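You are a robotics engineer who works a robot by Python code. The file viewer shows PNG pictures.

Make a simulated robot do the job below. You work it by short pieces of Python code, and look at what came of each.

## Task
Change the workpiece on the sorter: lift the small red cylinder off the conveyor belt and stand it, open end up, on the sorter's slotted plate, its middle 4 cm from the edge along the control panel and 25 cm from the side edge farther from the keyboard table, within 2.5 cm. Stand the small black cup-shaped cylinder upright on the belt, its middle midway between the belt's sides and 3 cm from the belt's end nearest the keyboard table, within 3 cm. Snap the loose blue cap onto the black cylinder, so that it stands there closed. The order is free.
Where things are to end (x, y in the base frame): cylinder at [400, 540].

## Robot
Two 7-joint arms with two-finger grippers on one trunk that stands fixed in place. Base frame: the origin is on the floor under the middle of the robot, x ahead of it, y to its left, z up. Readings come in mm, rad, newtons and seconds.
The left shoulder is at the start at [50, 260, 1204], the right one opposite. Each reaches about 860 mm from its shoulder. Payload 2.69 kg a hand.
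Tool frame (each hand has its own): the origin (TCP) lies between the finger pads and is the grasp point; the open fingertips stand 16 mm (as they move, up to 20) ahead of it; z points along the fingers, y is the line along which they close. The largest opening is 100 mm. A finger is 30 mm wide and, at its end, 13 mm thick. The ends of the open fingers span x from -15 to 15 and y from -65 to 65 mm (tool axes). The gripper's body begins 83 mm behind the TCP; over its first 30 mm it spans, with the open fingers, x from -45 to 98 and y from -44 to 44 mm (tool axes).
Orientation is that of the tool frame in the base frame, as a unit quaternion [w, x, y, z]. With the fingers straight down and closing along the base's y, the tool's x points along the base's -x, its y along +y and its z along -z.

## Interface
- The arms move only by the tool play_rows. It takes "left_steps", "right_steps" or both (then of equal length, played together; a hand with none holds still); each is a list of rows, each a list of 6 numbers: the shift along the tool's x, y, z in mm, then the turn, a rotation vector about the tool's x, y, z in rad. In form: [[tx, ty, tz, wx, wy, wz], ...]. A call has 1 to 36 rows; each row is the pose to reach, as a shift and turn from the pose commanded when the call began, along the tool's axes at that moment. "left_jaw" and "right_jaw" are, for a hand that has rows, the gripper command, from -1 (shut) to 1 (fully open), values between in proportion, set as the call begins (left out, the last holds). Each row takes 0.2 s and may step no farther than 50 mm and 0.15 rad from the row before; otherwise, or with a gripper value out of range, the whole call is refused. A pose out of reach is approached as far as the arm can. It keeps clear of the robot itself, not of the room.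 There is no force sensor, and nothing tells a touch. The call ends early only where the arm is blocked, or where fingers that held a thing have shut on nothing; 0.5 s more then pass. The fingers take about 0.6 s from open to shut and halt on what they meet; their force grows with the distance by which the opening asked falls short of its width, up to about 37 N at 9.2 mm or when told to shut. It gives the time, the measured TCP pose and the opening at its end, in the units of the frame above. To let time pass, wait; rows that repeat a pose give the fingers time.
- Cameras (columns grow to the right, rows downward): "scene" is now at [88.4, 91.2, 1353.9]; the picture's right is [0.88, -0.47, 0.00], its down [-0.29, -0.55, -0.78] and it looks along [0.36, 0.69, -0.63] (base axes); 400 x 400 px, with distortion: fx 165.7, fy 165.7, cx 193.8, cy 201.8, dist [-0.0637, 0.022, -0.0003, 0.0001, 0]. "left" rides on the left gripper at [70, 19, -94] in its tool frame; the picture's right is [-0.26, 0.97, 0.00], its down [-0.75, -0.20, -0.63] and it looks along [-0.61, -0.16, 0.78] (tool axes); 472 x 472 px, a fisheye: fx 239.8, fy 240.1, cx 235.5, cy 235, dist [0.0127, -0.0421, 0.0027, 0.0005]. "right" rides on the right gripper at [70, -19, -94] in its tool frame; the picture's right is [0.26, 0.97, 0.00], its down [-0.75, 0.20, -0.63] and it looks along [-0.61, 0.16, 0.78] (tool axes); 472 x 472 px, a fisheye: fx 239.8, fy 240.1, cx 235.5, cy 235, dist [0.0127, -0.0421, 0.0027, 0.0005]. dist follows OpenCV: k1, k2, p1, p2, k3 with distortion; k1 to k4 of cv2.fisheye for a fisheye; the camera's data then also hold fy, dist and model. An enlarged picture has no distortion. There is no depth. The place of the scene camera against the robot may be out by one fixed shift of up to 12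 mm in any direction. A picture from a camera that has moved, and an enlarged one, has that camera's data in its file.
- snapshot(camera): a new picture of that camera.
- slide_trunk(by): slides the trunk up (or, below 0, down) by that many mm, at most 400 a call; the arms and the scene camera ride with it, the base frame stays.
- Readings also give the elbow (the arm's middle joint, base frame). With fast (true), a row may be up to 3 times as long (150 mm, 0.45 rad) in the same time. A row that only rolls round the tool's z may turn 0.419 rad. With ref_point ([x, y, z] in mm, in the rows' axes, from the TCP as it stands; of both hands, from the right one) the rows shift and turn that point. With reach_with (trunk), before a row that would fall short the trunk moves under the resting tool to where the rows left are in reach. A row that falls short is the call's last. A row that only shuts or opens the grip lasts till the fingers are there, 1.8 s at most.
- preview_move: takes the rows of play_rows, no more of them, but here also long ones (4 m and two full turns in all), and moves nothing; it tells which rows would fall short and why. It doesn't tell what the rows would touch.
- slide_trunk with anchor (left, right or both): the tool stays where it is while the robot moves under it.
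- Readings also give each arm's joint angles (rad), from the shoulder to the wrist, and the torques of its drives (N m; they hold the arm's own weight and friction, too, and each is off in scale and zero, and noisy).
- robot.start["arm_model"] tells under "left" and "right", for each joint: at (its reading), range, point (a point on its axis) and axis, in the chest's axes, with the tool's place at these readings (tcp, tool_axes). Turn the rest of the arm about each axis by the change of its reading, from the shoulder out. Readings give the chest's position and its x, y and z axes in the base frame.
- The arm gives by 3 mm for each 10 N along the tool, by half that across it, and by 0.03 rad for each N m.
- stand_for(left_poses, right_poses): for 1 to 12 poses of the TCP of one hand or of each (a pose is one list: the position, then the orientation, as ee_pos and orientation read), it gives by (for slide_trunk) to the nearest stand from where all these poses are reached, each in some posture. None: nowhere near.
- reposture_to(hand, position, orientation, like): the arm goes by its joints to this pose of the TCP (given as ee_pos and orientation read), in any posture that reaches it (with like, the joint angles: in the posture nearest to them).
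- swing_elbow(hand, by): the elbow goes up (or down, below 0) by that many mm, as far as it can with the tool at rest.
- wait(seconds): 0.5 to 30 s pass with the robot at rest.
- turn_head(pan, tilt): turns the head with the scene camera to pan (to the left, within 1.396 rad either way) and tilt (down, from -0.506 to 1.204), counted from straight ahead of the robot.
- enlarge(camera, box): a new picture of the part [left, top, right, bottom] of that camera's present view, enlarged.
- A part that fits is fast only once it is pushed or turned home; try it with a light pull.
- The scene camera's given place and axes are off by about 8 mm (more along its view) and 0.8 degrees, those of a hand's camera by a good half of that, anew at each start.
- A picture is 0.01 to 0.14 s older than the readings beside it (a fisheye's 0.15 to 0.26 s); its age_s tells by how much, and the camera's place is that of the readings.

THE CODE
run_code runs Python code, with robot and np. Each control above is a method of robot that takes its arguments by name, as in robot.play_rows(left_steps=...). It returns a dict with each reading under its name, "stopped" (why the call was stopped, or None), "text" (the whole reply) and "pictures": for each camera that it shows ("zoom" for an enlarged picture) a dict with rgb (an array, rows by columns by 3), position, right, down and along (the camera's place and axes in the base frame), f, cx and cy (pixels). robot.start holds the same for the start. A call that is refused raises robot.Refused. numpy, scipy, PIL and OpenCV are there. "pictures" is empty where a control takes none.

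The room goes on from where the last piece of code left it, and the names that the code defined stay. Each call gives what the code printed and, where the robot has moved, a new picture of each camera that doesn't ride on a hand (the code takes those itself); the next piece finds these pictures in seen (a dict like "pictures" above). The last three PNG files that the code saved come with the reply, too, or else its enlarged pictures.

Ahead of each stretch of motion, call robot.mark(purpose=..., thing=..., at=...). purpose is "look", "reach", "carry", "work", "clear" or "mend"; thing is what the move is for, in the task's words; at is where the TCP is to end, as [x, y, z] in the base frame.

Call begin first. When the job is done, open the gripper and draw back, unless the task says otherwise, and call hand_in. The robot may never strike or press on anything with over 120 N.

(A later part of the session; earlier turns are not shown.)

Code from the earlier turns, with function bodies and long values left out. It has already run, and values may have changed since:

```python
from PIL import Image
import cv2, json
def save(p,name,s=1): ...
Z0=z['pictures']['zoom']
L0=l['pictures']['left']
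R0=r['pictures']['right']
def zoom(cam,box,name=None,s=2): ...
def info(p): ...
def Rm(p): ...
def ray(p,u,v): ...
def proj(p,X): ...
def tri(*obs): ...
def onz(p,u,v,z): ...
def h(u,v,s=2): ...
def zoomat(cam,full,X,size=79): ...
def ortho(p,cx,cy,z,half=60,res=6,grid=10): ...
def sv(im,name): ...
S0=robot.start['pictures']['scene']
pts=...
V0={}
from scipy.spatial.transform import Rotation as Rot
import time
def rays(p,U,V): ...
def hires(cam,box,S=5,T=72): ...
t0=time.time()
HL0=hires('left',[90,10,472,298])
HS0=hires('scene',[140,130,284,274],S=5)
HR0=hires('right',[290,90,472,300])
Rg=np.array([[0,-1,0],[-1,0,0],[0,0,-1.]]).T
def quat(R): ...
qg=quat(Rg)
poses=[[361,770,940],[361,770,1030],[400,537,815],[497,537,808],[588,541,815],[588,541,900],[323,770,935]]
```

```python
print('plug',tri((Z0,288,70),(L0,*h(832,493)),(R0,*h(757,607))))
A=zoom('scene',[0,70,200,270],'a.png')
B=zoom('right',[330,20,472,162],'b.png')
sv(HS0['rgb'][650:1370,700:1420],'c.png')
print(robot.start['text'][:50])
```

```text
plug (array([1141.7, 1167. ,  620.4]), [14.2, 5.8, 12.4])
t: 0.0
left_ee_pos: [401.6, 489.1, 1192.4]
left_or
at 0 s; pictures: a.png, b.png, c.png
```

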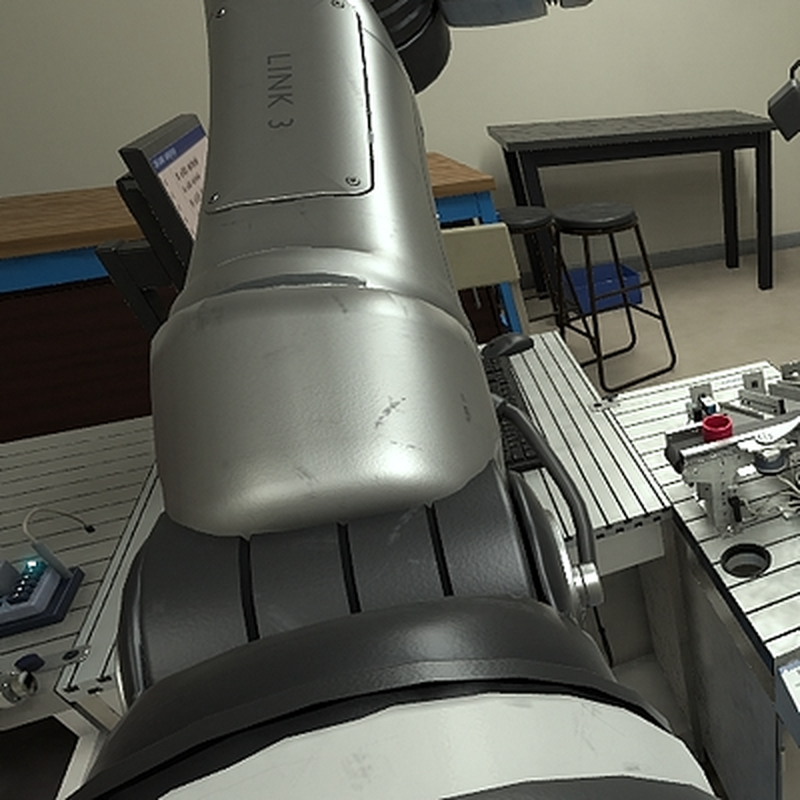

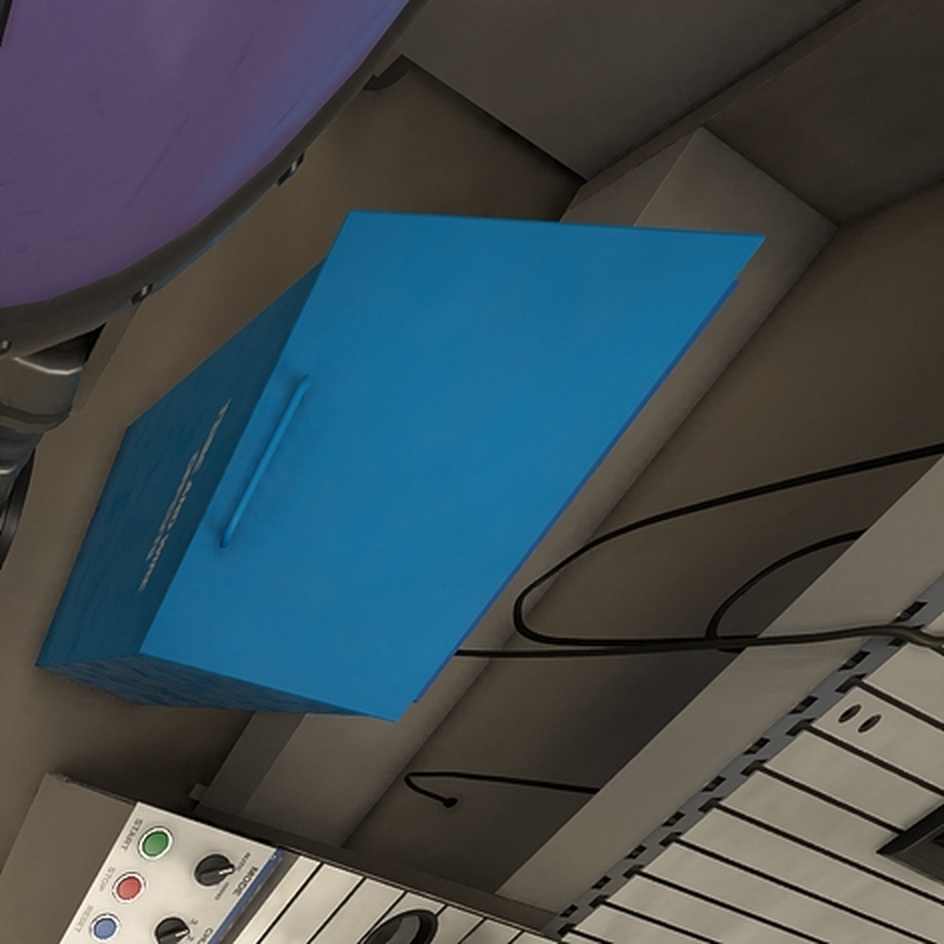

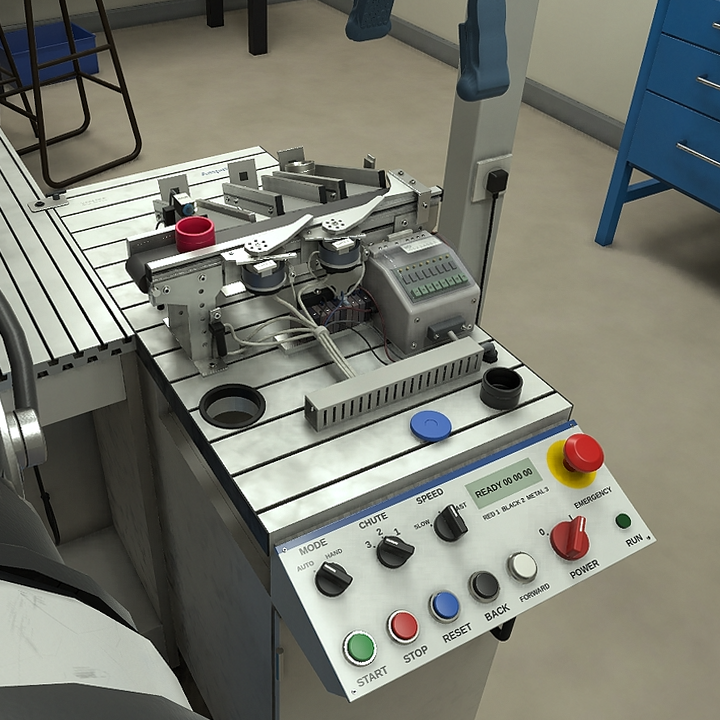

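```python
def Rq(q): return Rot.from_quat([q[1],q[2],q[3],q[0]]).as_matrix()
LOG=[]
def rep(r):
    LOG.append(r)
    print({k:r.get(k) for k in ['stopped','t','left_ee_pos','left_orientation','left_gripper_width','left_joint angles','left_joint torques','left_elbow','chest position']})
HL0['r']=robot.start
robot.mark(purpose='reach',thing='small red cylinder',at=[361,770,935])
r=robot.slide_trunk(by=-120); rep(r)
HL1=hires('left',[90,10,472,298]); HL1['r']=r
sv(HL1['rgb'][50:1500,450:2360],'a.png')
print(info(HL1)[0]['position'],Rm(HL1))
```

```text
{'stopped': None, 't': 2.0, 'left_ee_pos': [401.3, 490.0, 1073.5], 'left_orientation': [0.0, -0.001, 1.0, 0.001], 'left_gripper_width': 100.1, 'left_joint angles': [-0.099, 2.101, 0.241, 1.684, 2.11, -1.621, 0.22], 'left_joint torques': [6.84, 11.75, 6.79, -3.32, -0.17, 0.08, -0.04], 'left_elbow': [87.7, 544.9, 1252.2], 'chest position': [0.4, -1.2, 1081.8]}
[ 330.9  508.4 1167.6] [[ 0.2568  0.7502  0.6092]
 [ 0.9665 -0.2003 -0.1607]
 [ 0.0014  0.6301 -0.7765]]
at 2 s; pictures: scene, a.png
```

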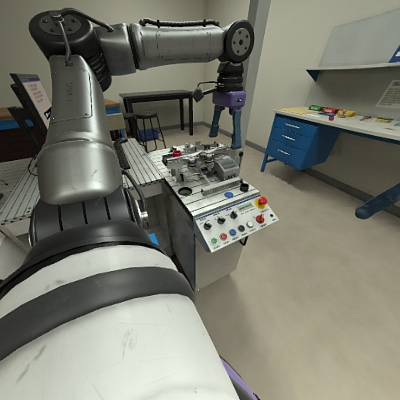

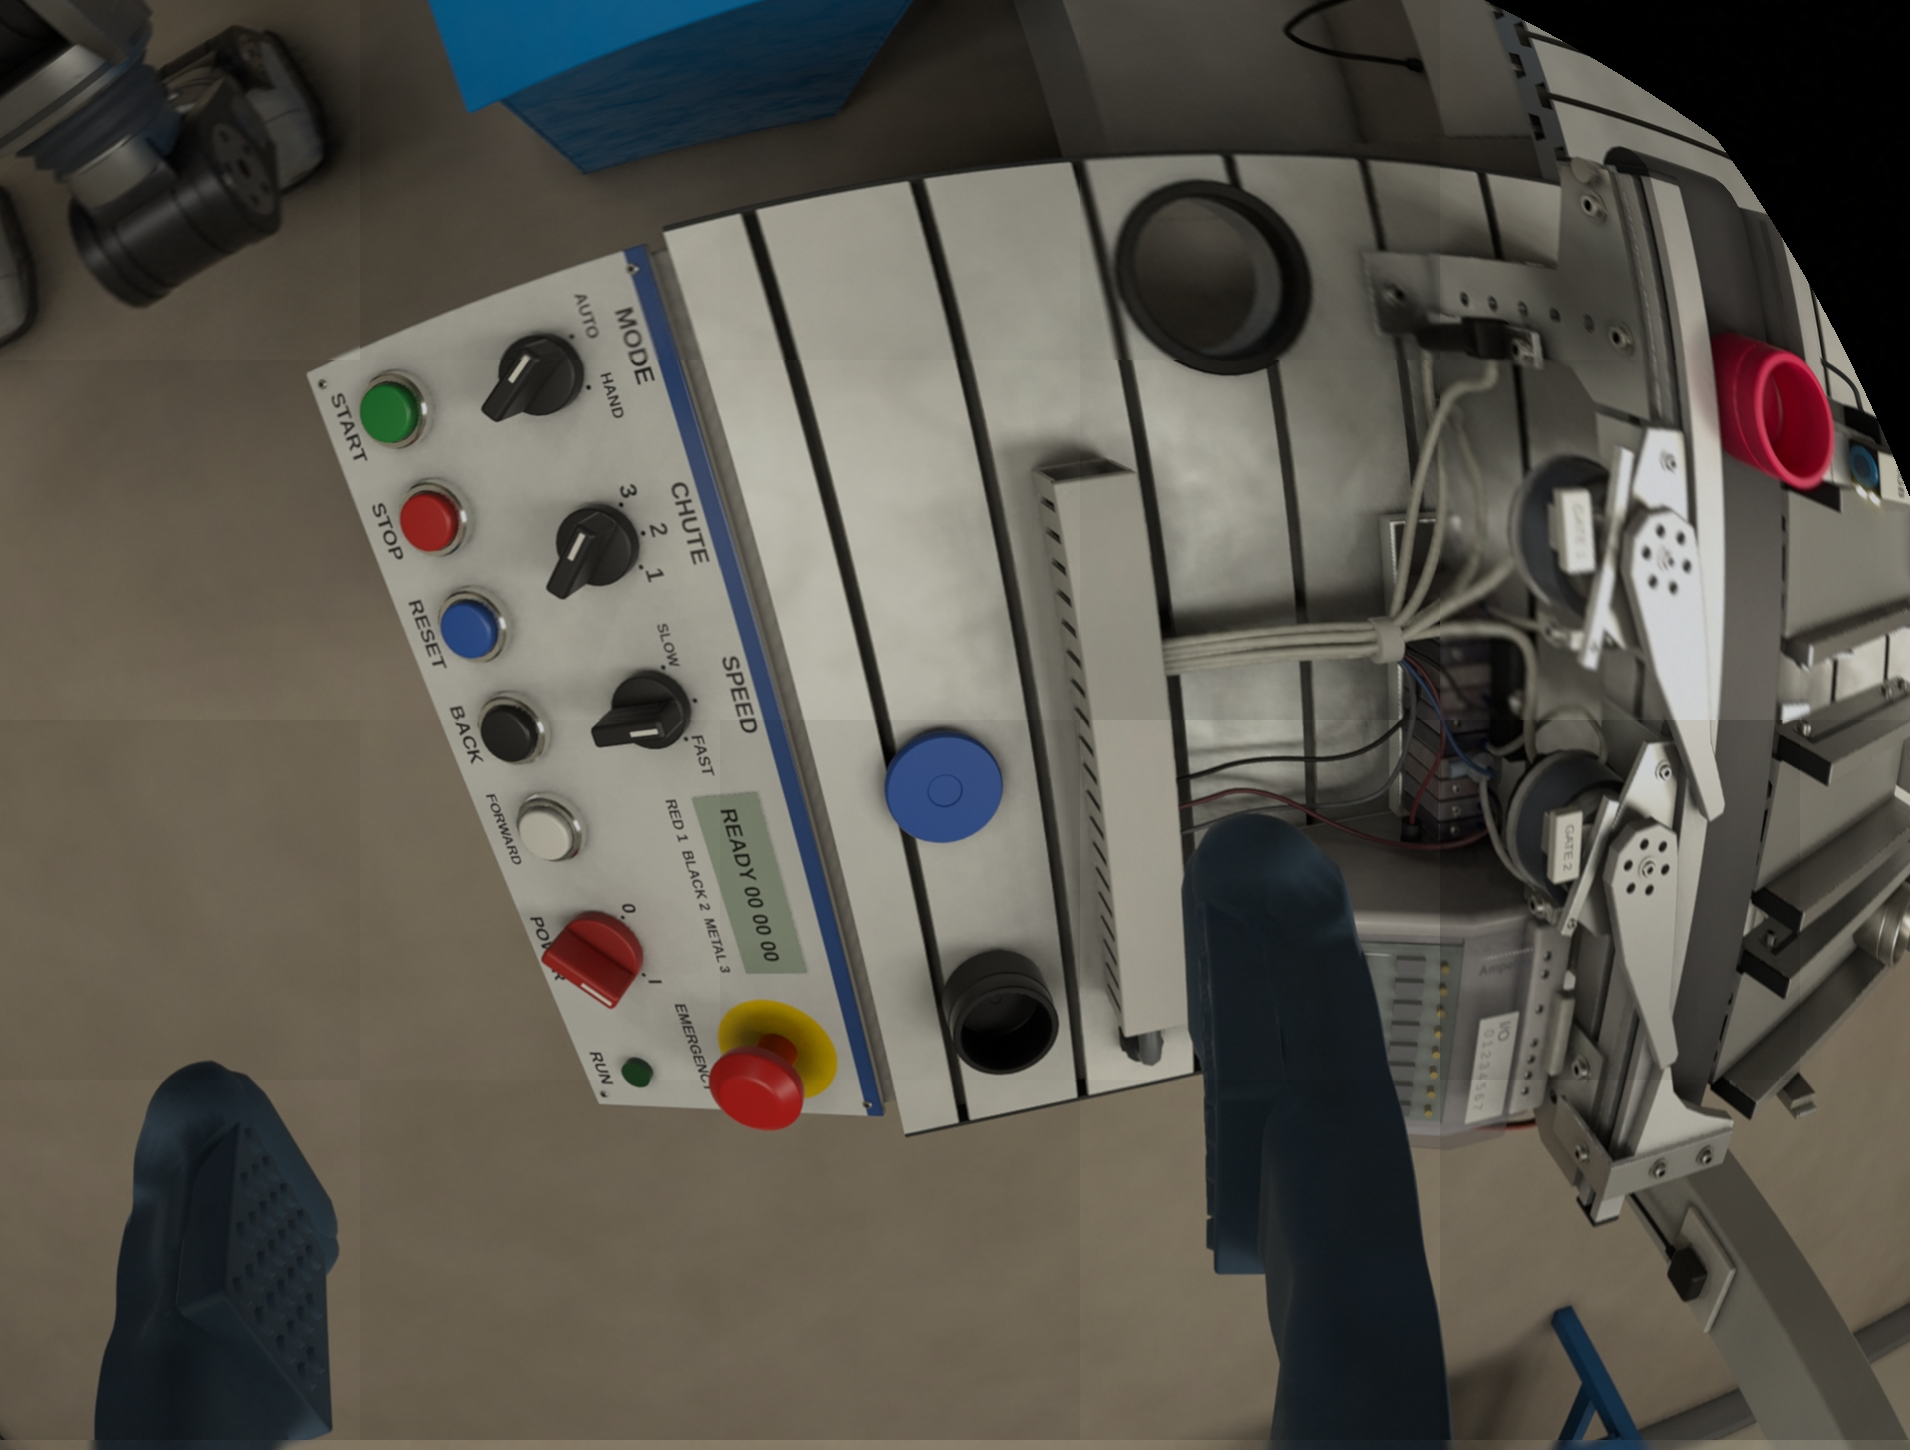

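```python
HS1=hires('scene',[135,125,279,269],S=5)
print('red top',tri((HL0,1559+450,342+50),(HL1,1796+450,420+50)))
print('cap',tri((HL0,899+450,681+50),(HL1,945+450,790+50)))
print('rgb lens',tri((HL0,1639+450,376+50),(HL1,1863+450,466+50)))
CMD={'p':np.array([401.6,489.6,1073.3]),'R':np.diag([-1.,1,-1])}
def ease(n):
    t=np.arange(1,n+1)/n
    return 0.5*t+0.5*(3*t**2-2*t**3) if n>2 else t
def rows_for(poses):
    return [[*map(float,CMD['R'].T@(np.array(p)-CMD['p'])),*map(float,Rot.from_matrix(CMD['R'].T@R).as_rotvec())] for p,R in poses]
def line(p1,R1=None,step=35,rstep=0.11,p0=None,R0=None):
    p0=CMD['p'] if p0 is None else np.array(p0,float); R0=CMD['R'] if R0 is None else R0; R1=R0 if R1 is None else R1
    p1=np.array(p1,float); w=Rot.from_matrix(R0.T@R1).as_rotvec()
    n=max(1,int(np.ceil(np.linalg.norm(p1-p0)/step)),int(np.ceil(np.linalg.norm(w)/rstep)))
    return [(p0+s*(p1-p0),R0@Rot.from_rotvec(s*w).as_matrix()) for s in ease(n)]
def jaw(w): return float(np.clip(w/50-1,-1,1))
def play(poses,w=None):
    kw={} if w is None else {'left_jaw':jaw(w)}
    r=robot.play_rows(left_steps=rows_for(poses),**kw)
    CMD['p'],CMD['R']=np.array(poses[-1][0],float),poses[-1][1]
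    r['cmd']=CMD['p'].copy(); rep(r); print('cmd',CMD['p'].round(1),'err',(np.array(r['left_ee_pos'])-CMD['p']).round(1))
    return r
P=line([361,770,1000],Rg,rstep=0.118)
print(len(P))
print(robot.preview_move(left_steps=rows_for(P+[(p,Rg) for p in [[361,770,940],[361,770,1000],[400,600,990],[400,537,815],[400,537,860],[497,537,860],[497,537,808],[588,541,860],[588,541,810],[588,541,900],[500,600,1000],[323,770,1000],[323,770,935]]]))['text'])
```

```text
red top (array([362. , 773.3, 937.4]), [0.3, 0.3])
cap (array([495.6, 536.7, 807.5]), [1.0, 1.0])
rgb lens (array([372.3, 817. , 930.9]), [0.2, 0.2])
14
left hand would fall short: row 23 (row 23: joint 1, 2 at its end (1 is at the shoulder); short by 27.0 mm and 0.0 rad; another posture of the arm reaches the last pose; with reach_with the robot looks for a place from which the rows are in reach)
at 2 s; pictures: scene, 108_zoom.png, 109_zoom.png, 110_zoom.png
```

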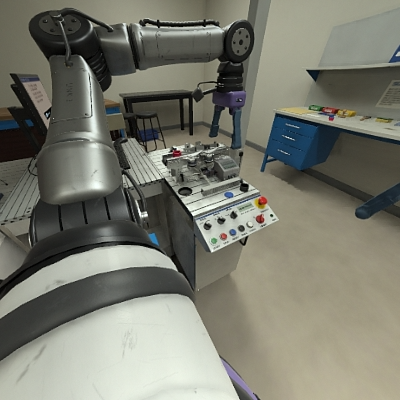

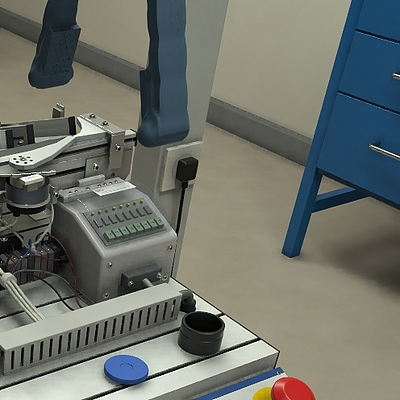

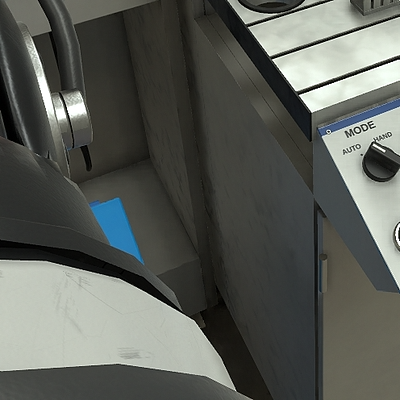

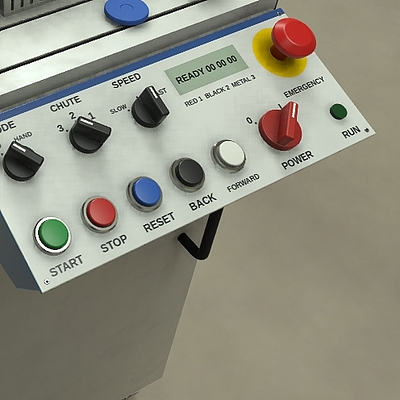

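```python
from scipy.optimize import minimize, least_squares
AM=robot.start['arm_model']['left']; RNG=np.array(AM['range'])
def fk(q,all=False):
    R=np.eye(3);t=np.zeros(3);pts=[];ax=[]
    for i in range(7):
        a=np.array(AM['axis'][i]);a=a/np.linalg.norm(a);p=np.array(AM['point'][i])
        pts.append(R@p+t);ax.append(R@a)
        Ri=Rot.from_rotvec(a*(q[i]-AM['at'][i])).as_matrix()
        t=R@(p-Ri@p)+t;R=R@Ri
    P=R@np.array(AM['tcp'])+t;RR=R@np.array(AM['tool_axes']).T
    return (P,RR,np.array(pts),np.array(ax)) if all else (P,RR)
def best(p,R,cz,q0):
    def con(x):
        P,RR=fk(x[:7]);return np.r_[(P+[0,0,cz]-p)/300,Rot.from_matrix(R.T@RR).as_rotvec()]
    s=minimize(lambda x:-x[7],np.r_[q0,0],constraints=[{'type':'eq','fun':con},{'type':'ineq','fun':lambda x:np.r_[x[:7]-RNG[:,0]-x[7],RNG[:,1]-x[:7]-x[7]]}],method='SLSQP',options={'maxiter':200})
    return s.success,s.x.round(2),(fk(s.x[:7],True)[2][3]+[0,0,cz]).round()
for cz in [1084,1020,980,950]:
    for p in [[588,541,805],[588,541,880],[361,770,1000],[323,770,935]]:
        print(cz,p,best(np.array(p),Rg,cz,[-.8,2.3,.5,1,2,-1.6,1.8]))
for p in [[588,541,805],[361,770,1000]]:
    print('B',p,best(np.array(p),Rg,1084,[1.8,.7,-1.5,1,2,-1.6,1.8]))
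```

```text
1084 [588, 541, 805] (True, array([-1.25,  2.62, -0.  ,  0.83,  2.96, -1.04,  1.17, -0.09]), array([ 327.,  425., 1156.]))
1084 [588, 541, 880] (True, array([-1.1 ,  2.51,  0.22,  0.86,  2.62, -1.19,  1.3 ,  0.05]), array([ 299.,  451., 1189.]))
1084 [361, 770, 1000] (True, array([-0.38,  2.05, -0.14,  0.84,  2.27, -1.5 ,  0.88,  0.51]), array([ 125.,  554., 1216.]))
1084 [323, 770, 935] (True, array([-0.9 ,  1.55,  1.12,  1.06,  1.45, -1.76,  1.03,  0.25]), array([  64.,  590., 1084.]))
1020 [588, 541, 805] (True, array([-1.11,  2.53,  0.18,  0.86,  2.67, -1.16,  1.28,  0.04]), array([ 303.,  447., 1122.]))
1020 [588, 541, 880] (True, array([-1.03,  2.44,  0.43,  0.83,  2.4 , -1.36,  1.37,  0.12]), array([ 281.,  465., 1137.]))
1020 [361, 770, 1000] (True, array([-0.44,  2.17, -0.19,  0.69,  2.43, -1.61,  0.78,  0.4 ]), array([ 145.,  535., 1177.]))
1020 [323, 770, 935] (True, array([-0.1 ,  2.03, -0.36,  0.99,  2.21, -1.48,  0.9 ,  0.53]), array([  83.,  558., 1159.]))
980 [588, 541, 805] (True, array([-1.06,  2.47,  0.32,  0.86,  2.51, -1.26,  1.34,  0.09]), array([ 289.,  459., 1092.]))
980 [588, 541, 880] (True, array([-1.01,  2.43,  0.56,  0.78,  2.29, -1.48,  1.39,  0.14]), array([ 276.,  468., 1101.]))
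980 [361, 770, 1000] (True, array([-0.52,  2.24, -0.25,  0.52,  2.57, -1.71,  0.7 ,  0.3 ]), array([ 167.,  522., 1144.]))
980 [323, 770, 935] (True, array([ 2.81,  1.42, -2.48,  0.92,  1.48, -1.92,  0.98,  0.09]), array([  85.,  585., 1033.]))
950 [588, 541, 805] (True, array([-1.03,  2.45,  0.42,  0.84,  2.41, -1.35,  1.37,  0.12]), array([ 282.,  465., 1067.]))
950 [588, 541, 880] (True, array([-1.01,  2.43,  0.67,  0.73,  2.22, -1.57,  1.39,  0.14]), array([ 276.,  467., 1073.]))
950 [361, 770, 1000] (True, array([-0.68,  2.26, -0.28,  0.27,  2.71, -1.85,  0.61,  0.15]), array([ 195.,  517., 1099.]))
950 [323, 770, 935] (True, array([ 2.81,  1.35, -2.5 ,  0.85,  1.53, -1.94,  0.95,  0.07]), array([  92.,  579., 1025.]))
B [588, 541, 805] (True, array([ 1.58,  0.87, -1.9 ,  0.82,  1.8 , -1.34,  1.5 ,  0.67]), array([ 278.,  500., 1079.]))
B [361, 770, 1000] (True, array([ 2.48,  1.37, -2.33,  0.84,  1.6 , -1.78,  0.98,  0.23]), array([ 111.,  580., 1139.]))
at 2 s; pictures: none, as the robot has not moved
```

```python
for d in [100,120,135]:
    pre=[[361,770,940],[361,770,1000],[400,537,990]]
    post=[[400,537,815],[400,537,850],[497,537,850],[497,537,800],[588,541,860],[588,541,795],[588,541,900],[500,600,980],[323,770,980],[323,770,930]]
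    post=[[x,y,z+d] for x,y,z in post]
    print(d,robot.preview_move(left_steps=rows_for(P+[(p,Rg) for p in pre+post]))['text'])
```

```text
100 every row is in reach
120 every row is in reach
135 every row is in reach
at 2 s; pictures: scene
```

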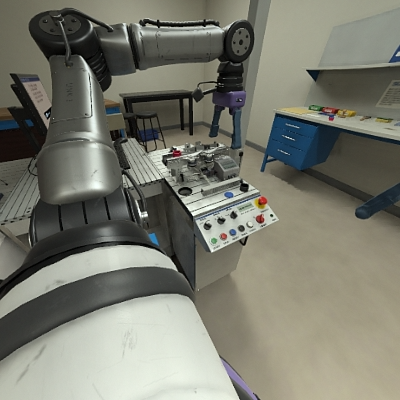

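```python
robot.mark(purpose='reach',thing='small red cylinder',at=[361,772,938])
r=play(line([361,772,1000],Rg,rstep=0.118),w=62)
HL2=hires('left',[20,10,452,370]); HL2['r']=r
sv(HL2['rgb'][50:1850,100:2260],'a.png')
print(HL2['position'])
HS2=hires('scene',[135,110,279,254],S=5)
sv(HS2['rgb'][550:1270,675:1395],'b.png')
```

```text
{'stopped': None, 't': 5.3, 'left_ee_pos': [360.6, 772.6, 1000.3], 'left_orientation': [0.0, -0.706, 0.708, 0.0], 'left_gripper_width': 62.0, 'left_joint angles': [-0.389, 1.972, 0.044, 0.826, 2.094, -1.566, 0.909], 'left_joint torques': [7.33, 16.89, 5.09, -3.06, -0.16, 0.03, -0.06], 'left_elbow': [118.3, 559.9, 1199.1], 'chest position': [0.5, -1.2, 1082.0]}
cmd [ 361.  772. 1000.] err [-0.4  0.6  0.3]
[ 343.   701.7 1094.6]
at 5 s; pictures: scene, b.png
```

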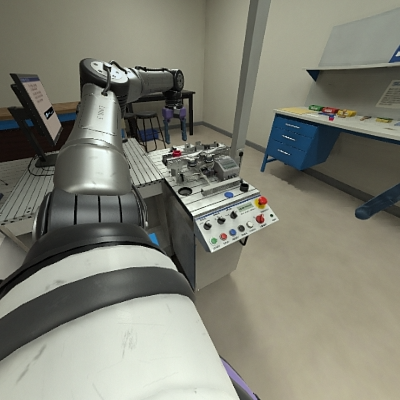

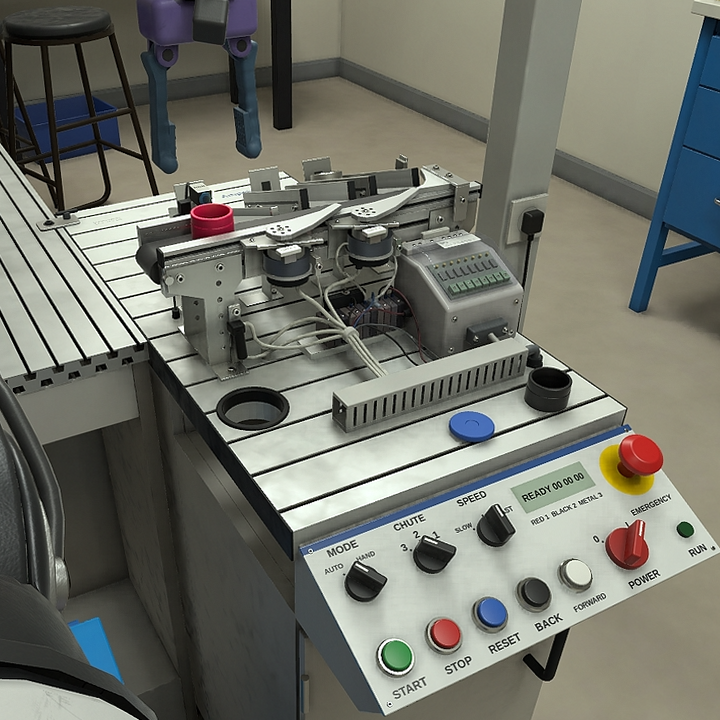

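View /workdir/runs/start0/a.png

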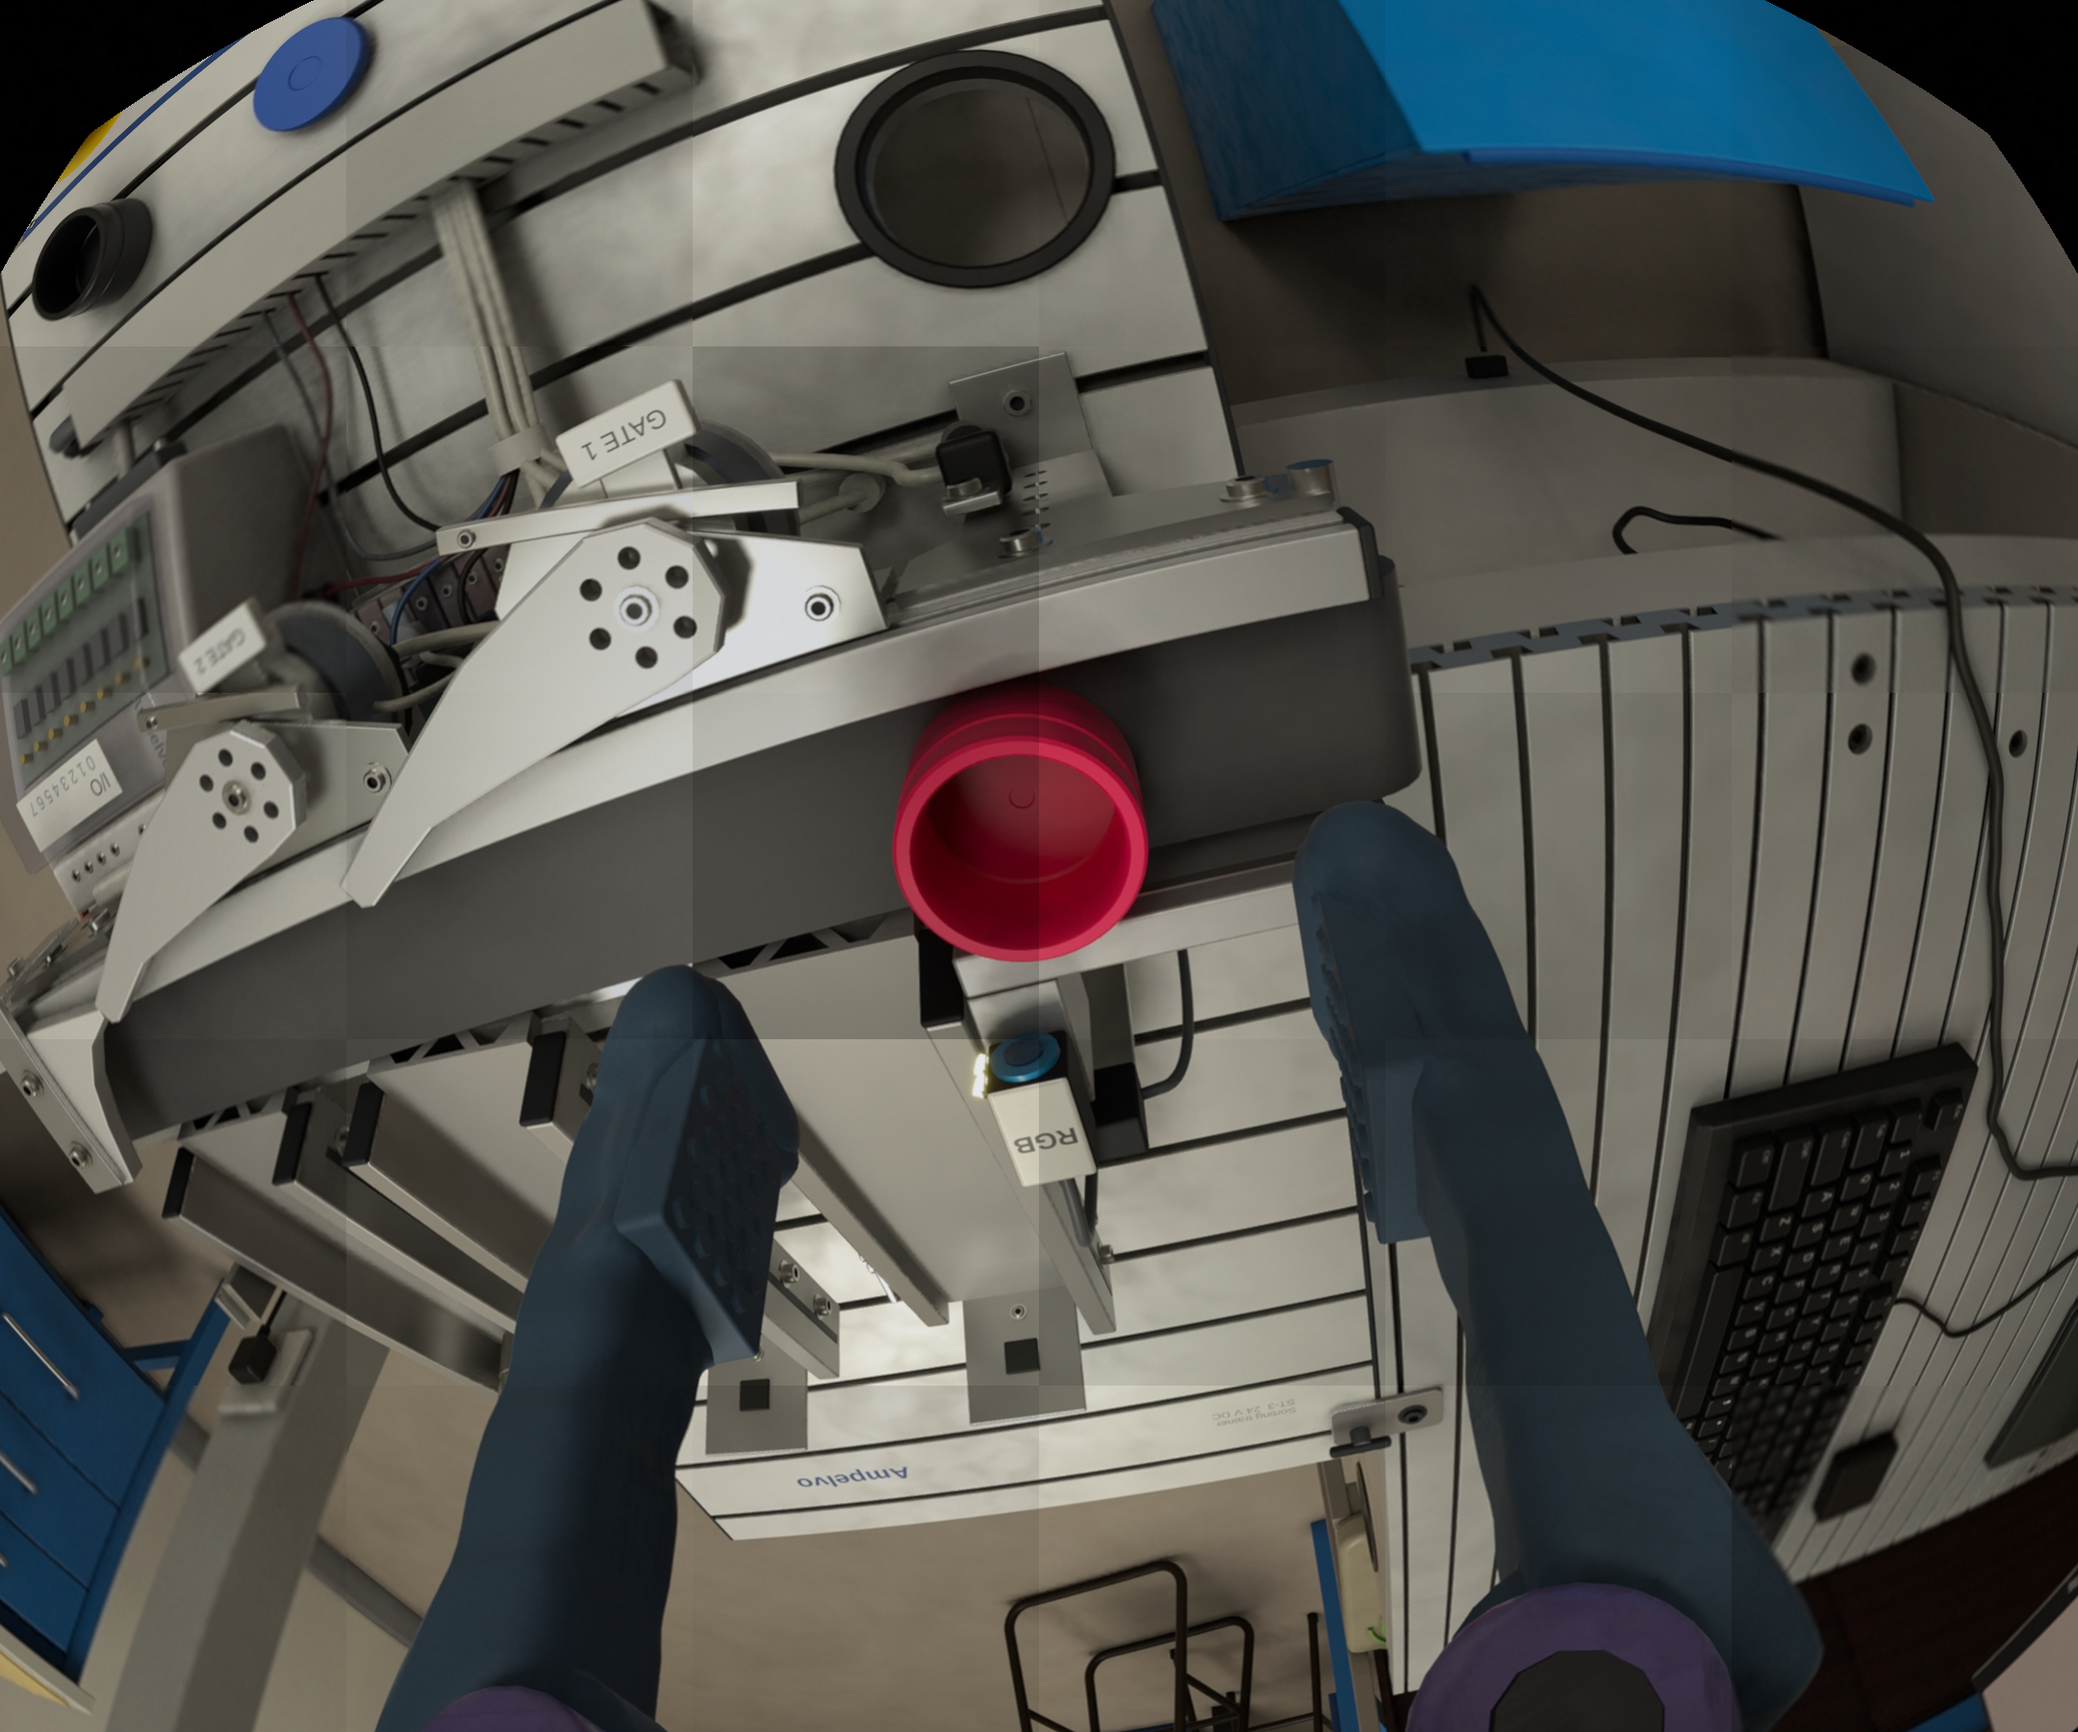

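```python
sv(np.vstack([np.hstack([ortho(H,370,765,930,80,4) for H in (HL0,HL1,HL2)]),np.hstack([ortho(H,470,640,793,200,1.6,20) for H in (HL0,HL1,HL2)])]),'a.png')
```

```text
at 5 s; pictures: a.png
```

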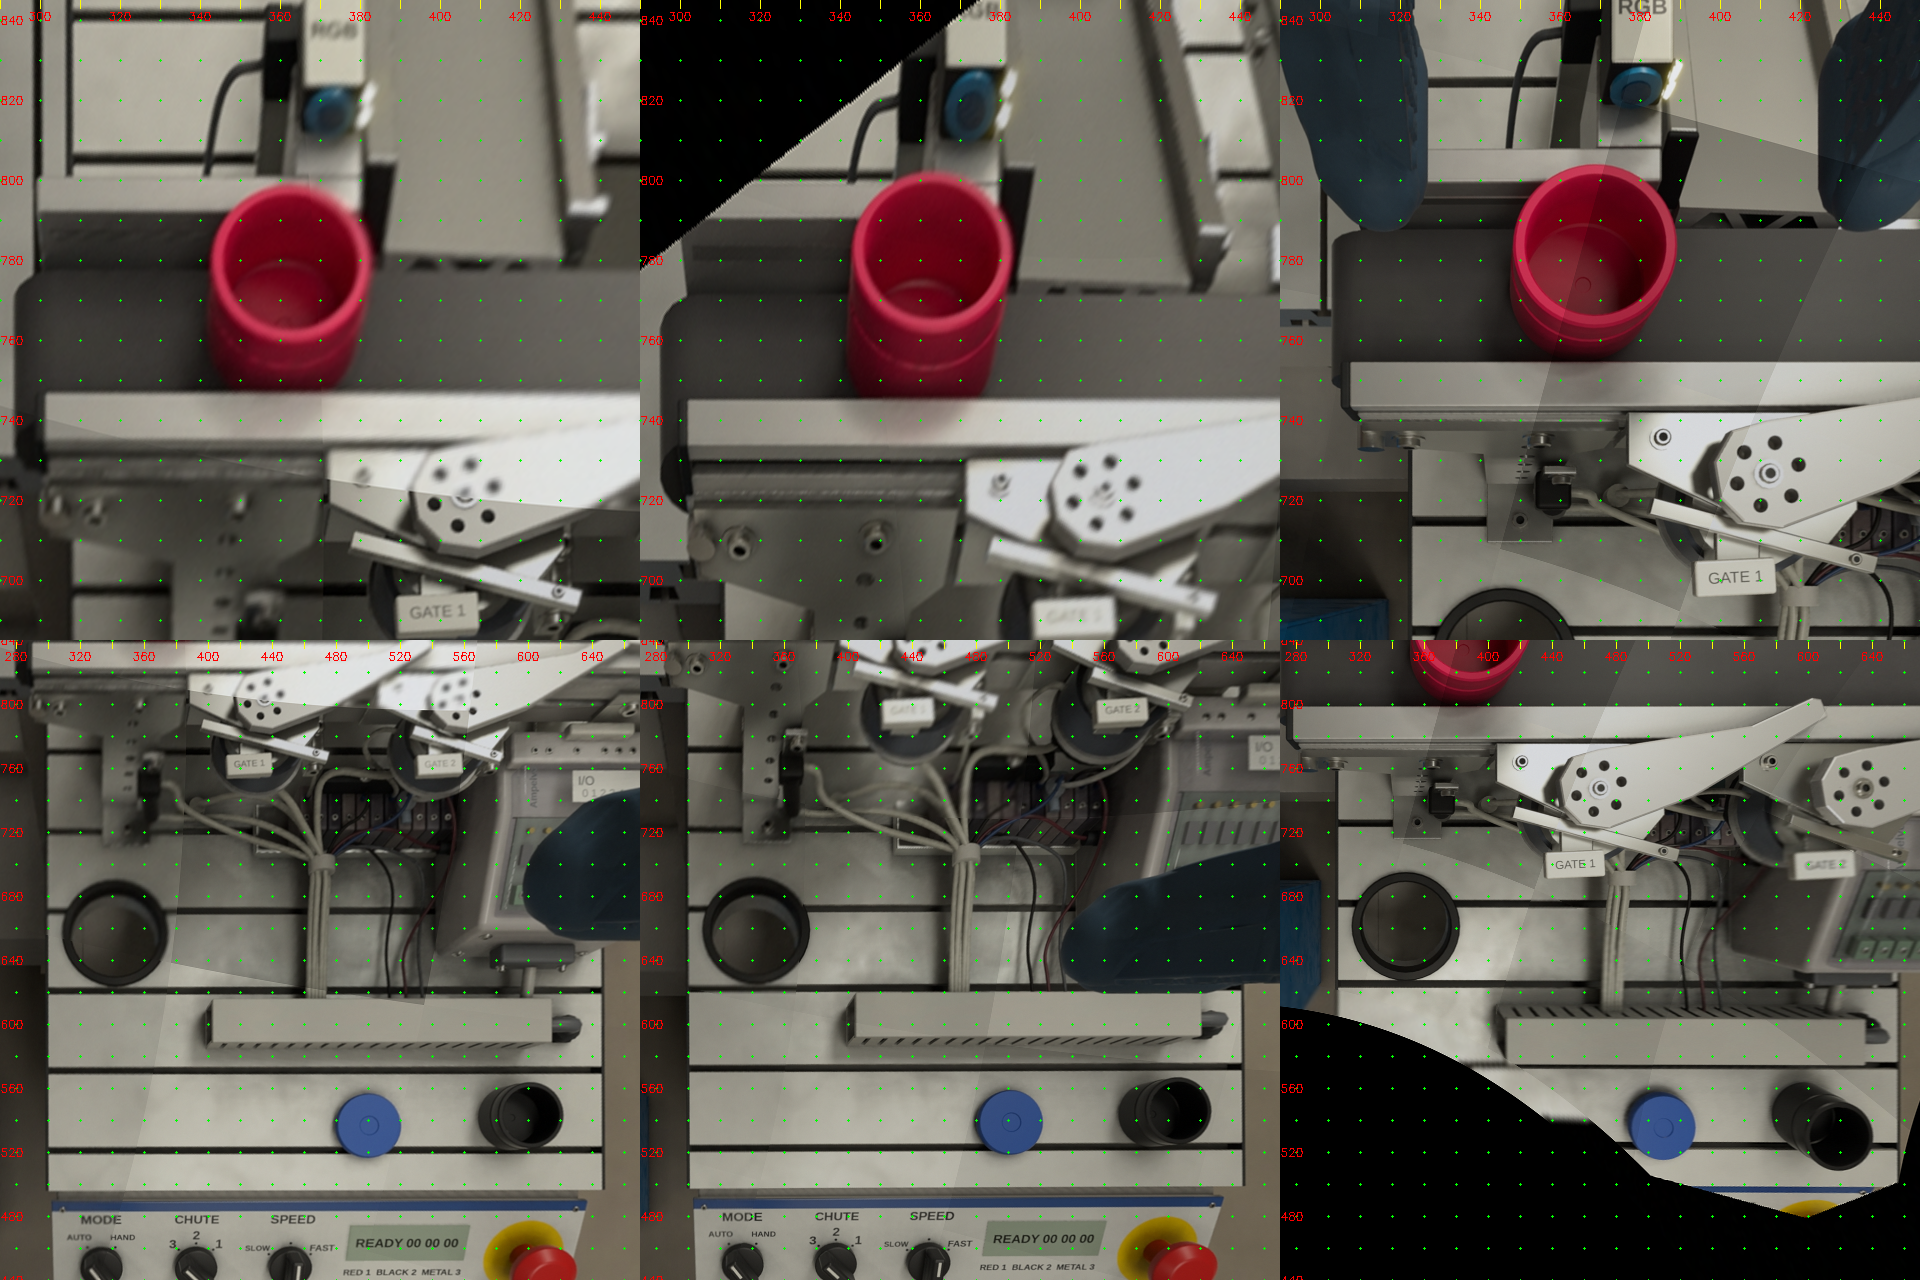

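```python
VIEWS={'L0':HL0,'L1':HL1,'L2':HL2,'S0':HS0,'S2':HS2,'R0':HR0}
def gray(im):
    g=cv2.cvtColor(im,cv2.COLOR_RGB2GRAY).astype(np.float32); return g
def match(pref,p,X,hw=10,sr=14,res=4):
    a=gray(ortho(pref,*X,hw,res,0)); b=gray(ortho(p,*X,hw+sr,res,0))
    a=cv2.GaussianBlur(a,(0,0),1.5);b=cv2.GaussianBlur(b,(0,0),1.5)
    c=cv2.matchTemplate(b,a,cv2.TM_CCOEFF_NORMED); _,m,_,(i,j)=cv2.minMaxLoc(c)
    if not(0<i<c.shape[1]-1 and 0<j<c.shape[0]-1): return None,0
    di=.5*(c[j,i-1]-c[j,i+1])/(c[j,i-1]-2*c[j,i]+c[j,i+1]);dj=.5*(c[j-1,i]-c[j+1,i])/(c[j-1,i]-2*c[j,i]+c[j+1,i])
    Y=np.array([X[0]+(i+di)/res-sr,X[1]-((j+dj)/res-sr),X[2]])
    return Y,m
FE={'s1':('L1',[300,524,793],8),'s2':('L1',[300,573,793],8),'s3':('L1',[300,623,793],8),'s4':('L1',[300,673,793],7),'s5':('L1',[300,723,793],8),
'c1':('L1',[301,499,793],6),'c2':('L1',[646,499,793],6),'t1':('L1',[646,524,793],8),'t2':('L1',[646,573,793],8),'t3':('L0',[646,621,793],8),
'cap':('L1',[499,538,800],23),'grom':('L1',[342,658,796],34),'g1':('L2',[411,727,933],11),'g2':('L2',[501,727,933],11),'lab1':('L2',[404,701,922],10),
'red':('L2',[367,779,939],21),'rgb':('L2',[378,835,940],7),'sc':('L2',[386,736,927],5),'lcd':('L1',[548,463,765],25)}
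OBS={}
for k,(ref,X,hw) in FE.items():
    OBS[k]={ref:proj(VIEWS[ref],X)[0]}; s=k
    for n,p in VIEWS.items():
        if n==ref: continue
        Y,m=match(VIEWS[ref],p,X,hw,sr=24 if n[0]!='L' else 12)
        if m>0.8: OBS[k][n]=proj(p,Y)[0]
        s+=f' | {n} {m:.2f} {None if Y is None else (Y-X)[:2].round(1)}'
    print(s)
```

```text
s1 | L0 1.00 [-0.7 -1.4] | L2 0.00 None | S0 0.97 [1.4 1.4] | S2 0.97 [1. 2.] | R0 0.96 [ -2.  -10.5]
s2 | L0 1.00 [-0.6 -1.4] | L2 0.00 None | S0 0.99 [1.8 1.5] | S2 0.99 [1.6 2.2] | R0 0.95 [ -1.9 -11.9]
s3 | L0 0.98 [-0.5 -1.3] | L2 0.95 [6.  3.2] | S0 0.98 [2.4 1.7] | S2 0.97 [2.  2.5] | R0 0.93 [ -1.8 -13.1]
s4 | L0 0.99 [-0.5 -1.4] | L2 0.98 [6.1 3.6] | S0 0.98 [2.8 1.9] | S2 0.97 [2.5 2.6] | R0 0.89 [ -1.7 -14.7]
s5 | L0 0.99 [-0.3 -1.4] | L2 0.98 [6.3 3.7] | S0 0.98 [3.3 2.1] | S2 0.98 [2.9 2.8] | R0 0.85 [ -1.7 -16.2]
c1 | L0 1.00 [-0.8 -1.5] | L2 0.00 None | S0 0.95 [1.1 1.4] | S2 0.94 [0.9 2.2] | R0 0.94 [-2.  -9.7]
c2 | L0 0.99 [-0.2 -2.3] | L2 0.86 [10.3  1.2] | S0 0.89 [ 5.1 -0.3] | S2 0.88 [5.8 0.8] | R0 0.84 [-8.3 16.5]
t1 | L0 1.00 [-0.1 -2.2] | L2 0.83 [8.9 0.2] | S0 0.97 [ 5.4 -0.4] | S2 0.97 [6.  0.6] | R0 0.85 [ -8.2 -11.5]
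t2 | L0 0.99 [ 0.  -2.1] | L2 0.99 [9.9 0.8] | S0 0.97 [5.8 0.1] | S2 0.96 [6.5 1.2] | R0 0.90 [ -8.4 -12.7]
t3 | L1 0.47 [-0.4  2.2] | L2 0.74 [10.4  3.4] | S0 0.86 [6.2 2.5] | S2 0.55 [21.6 -7.4] | R0 0.99 [ -8.9 -12.1]
cap | L0 0.99 [-0.1 -1.8] | L2 0.83 [7.  5.5] | S0 0.82 [ 2.4 -4.5] | S2 0.77 [ 1.7 -5.1] | R0 0.79 [ -5.5 -17.1]
grom | L0 0.98 [-0.4 -1.2] | L2 0.93 [6.  4.5] | S0 0.87 [1.8 0. ] | S2 0.85 [1.1 0.1] | R0 0.87 [ -2.9 -16. ]
g1 | L0 0.76 [-5.2 -6.7] | L1 0.88 [-5.7 -6.8] | S0 0.90 [-4.4 -6.7] | S2 0.81 [-5.5 -7.4] | R0 0.00 None
g2 | L0 0.75 [-5.6 -6.7] | L1 0.91 [-6.8 -6.7] | S0 0.91 [-3.3 -6.4] | S2 0.87 [-4.5 -7.1] | R0 0.24 [-16.4  -1.2]
lab1 | L0 0.78 [-6.2 -5. ] | L1 0.69 [-6.2 -4.1] | S0 0.64 [-3.4 -2.3] | S2 0.55 [-4.1 -1.6] | R0 0.00 None
red | L0 0.85 [-5.1 -7.3] | L1 0.64 [ -5.3 -10.2] | S0 0.00 None | S2 0.00 None | R0 0.33 [22.5 15.1]
rgb | L0 0.77 [-6.  -6.7] | L1 1.00 [-6.3  9.3] | S0 0.70 [11.9 18.7] | S2 0.65 [-3.9 -2.4] | R0 1.00 [ 2.8 18.7]
sc | L0 0.00 None | L1 0.79 [-5.4 -9.1] | S0 0.85 [18.6 -2.5] | S2 0.83 [ 23.5 -12.9] | R0 0.70 [ 17.3 -23. ]
lcd | L0 0.97 [-0.8 -2. ] | L2 0.00 None | S0 0.62 [12.4  9.9] | S2 0.56 [14.2 13.3] | R0 0.64 [-18.3   1.4]
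at 5 s; pictures: none, as the robot has not moved
```

```python
for k in ['rgb','sc','red']: OBS.pop(k,None)
OBS['c2'].pop('R0',None);OBS['c2'].pop('L2',None);OBS['t1'].pop('L2',None)
OBS['cap']={'L0':np.array([899+450,681+50.]),'L1':np.array([945+450,790+50.]),'L2':np.array([308*2160/2100+100,73*2160/2100+50])}
OBS.pop('grom',None)
PLATE=['s1','s2','s3','s4','s5','c1','c2','t1','t2','t3']
def adj(p,m,e=np.zeros(6)):
    q=dict(p);R=Rm(p);U,_,Vt=np.linalg.svd(R);R=U@Vt
    q['position']=np.array(p['position'])+R@m[:3]+e[:3]
    R2=Rot.from_rotvec(e[3:]).as_matrix()@R@Rot.from_rotvec(m[3:]).as_matrix()
    q['right'],q['down'],q['along']=R2.T;return q
def BA(extra=None,verbose=True):
    global MNT,CV,PTS,COV
    names=list(VIEWS);keys=[k for k in OBS if len(OBS[k])>1]
    X0=np.array([tri(*[(VIEWS[n],*uv) for n,uv in OBS[k].items()])[0] for k in keys])
    sg={'L':np.r_[[4.]*3,[.006]*3],'R':np.r_[[4.]*3,[.006]*3],'S':np.r_[[9.]*3,[.012]*3]};se=np.r_[[.6]*3,[.002]*3]
    def un(x):
        M={c:x[6*i:6*i+6]*sg[c] for i,c in enumerate('LRS')}
        E=x[18:18+6*len(names)].reshape(-1,6)*se
        C={n:adj(VIEWS[n],M[n[0]],E[i]) for i,n in enumerate(names)}
        return M,C,dict(zip(keys,x[18+6*len(names):].reshape(-1,3)))
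    def res(x):
        M,C,X=un(x);r=[x[:18+6*len(names)]]
        for n in names:
            ks=[k for k in keys if n in OBS[k]]
            if ks: r.append(((proj(C[n],[X[k] for k in ks])-np.array([OBS[k][n] for k in ks]))/0.6).ravel())
        z=np.array([X[k][2] for k in PLATE if k in X]);r.append((z-z.mean())/.2)
        if extra: r.append(extra(M,C,X))
        return np.concatenate(r)
    s=least_squares(res,np.r_[np.zeros(18+6*len(names)),X0.ravel()],loss='soft_l1',f_scale=2)
    MNT,CV,PTS=un(s.x);sd=np.sqrt(np.diag(np.linalg.inv(s.jac.T@s.jac)))
    if verbose:
        print('cost',s.cost,len(s.fun))
        for i,c in enumerate('LRS'): print(c,MNT[c].round(4),(sd[6*i:6*i+6]*sg[c]).round(4))
        print((s.x[18:18+6*len(names)].reshape(-1,6)).round(1))
        for i,k in enumerate(keys): print(k,PTS[k].round(1),sd[18+6*len(names)+3*i:][:3].round(1),{n:round(float(np.linalg.norm(proj(CV[n],PTS[k])[0]-uv)),1) for n,uv in OBS[k].items()})
np.set_printoptions(suppress=True,linewidth=160)
BA()
Rtc=np.diag([-1.,1,-1]).T@Rm(HL0)
print('mount shift in tool',Rtc@MNT['L'][:3])
sv(np.hstack([ortho(CV[n],360,775,938,70,4.5) for n in ('L0','L1','L2')]),'a.png')
```

```text
cost 7.109108847293573 192
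L [ 2.3269 -2.0193  2.1392 -0.0011  0.0032  0.0056] [0.9564 2.1023 2.4272 0.0021 0.0029 0.0035]
R [ 0.2435  3.288  -2.2339 -0.0036  0.0037  0.0066] [2.5008 2.9078 2.747  0.0028 0.0034 0.0037]
S [ 4.8885  0.4703  5.5425 -0.0006 -0.0082  0.0018] [2.6534 3.2086 2.7292 0.003  0.0039 0.0031]
[[ 0.3  0.3 -0.3  0.4 -0.2 -0. ]
 [-0.2 -0.3  0.6 -0.2 -0.2 -1.1]
 [-0.1 -0.  -0.5 -0.3  0.1  1. ]
 [ 0.  -0.   0.   0.  -0.  -0. ]
 [ 0.   0.  -0.1 -0.   0.1  0.1]
 [ 0.   0.   0.1  0.4 -0.1 -0.1]]
s1 [301.5 528.2 790.4] [0.9 0.8 3.5] {'L1': 0.0, 'L0': 0.1, 'S0': 0.1, 'S2': 0.1, 'R0': 0.1}
s2 [301.7 577.2 790.4] [0.8 0.8 3.5] {'L1': 0.0, 'L0': 0.1, 'S0': 0.0, 'S2': 0.1, 'R0': 0.1}
s3 [301.9 627.4 790.4] [0.8 0.8 3.5] {'L1': 0.2, 'L0': 0.2, 'L2': 0.2, 'S0': 0.1, 'S2': 0.1, 'R0': 0.1}
s4 [302.1 677.6 790.4] [0.9 0.9 3.5] {'L1': 0.1, 'L0': 0.3, 'L2': 0.2, 'S0': 0.1, 'S2': 0.2, 'R0': 0.2}
s5 [302.3 727.7 790.4] [1.  1.1 3.5] {'L1': 0.2, 'L0': 0.1, 'L2': 0.1, 'S0': 0.2, 'S2': 0.1, 'R0': 0.1}
c1 [302.3 503.2 790.4] [0.9 0.8 3.5] {'L1': 0.1, 'L0': 0.0, 'S0': 0.1, 'S2': 0.0, 'R0': 0.1}
c2 [648.2 501.6 790.4] [2.  1.8 3.5] {'L1': 0.0, 'L0': 0.0, 'S0': 0.1, 'S2': 0.1}
t1 [648.5 526.6 790.4] [2.  1.8 3.5] {'L1': 0.1, 'L0': 0.1, 'S0': 0.1, 'S2': 0.2, 'R0': 0.2}
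t2 [648.9 575.9 790.4] [1.9 1.8 3.5] {'L1': 0.1, 'L0': 0.1, 'L2': 0.2, 'S0': 0.1, 'S2': 0.1, 'R0': 0.0}
t3 [649.  626.1 790.4] [2.  1.8 3.5] {'L0': 0.2, 'S0': 0.1, 'R0': 0.3}
cap [500.1 541.3 798.6] [1.4 1.3 3.6] {'L0': 0.4, 'L1': 0.4, 'L2': 0.4}
g1 [409.  728.2 926.3] [1.2 1.1 3.3] {'L2': 0.1, 'L1': 0.1, 'S0': 0.1, 'S2': 0.2}
g2 [500.1 728.  926.4] [1.6 1.4 3.3] {'L2': 0.1, 'L1': 0.1, 'S0': 0.2, 'S2': 0.3}
lcd [548.  466.5 765.3] [2.3 1.5 4.9] {'L1': 0.0, 'L0': 0.0}
mount shift in tool [-0.38882381  2.30415696  2.93393161]
at 5 s; pictures: a.png
```

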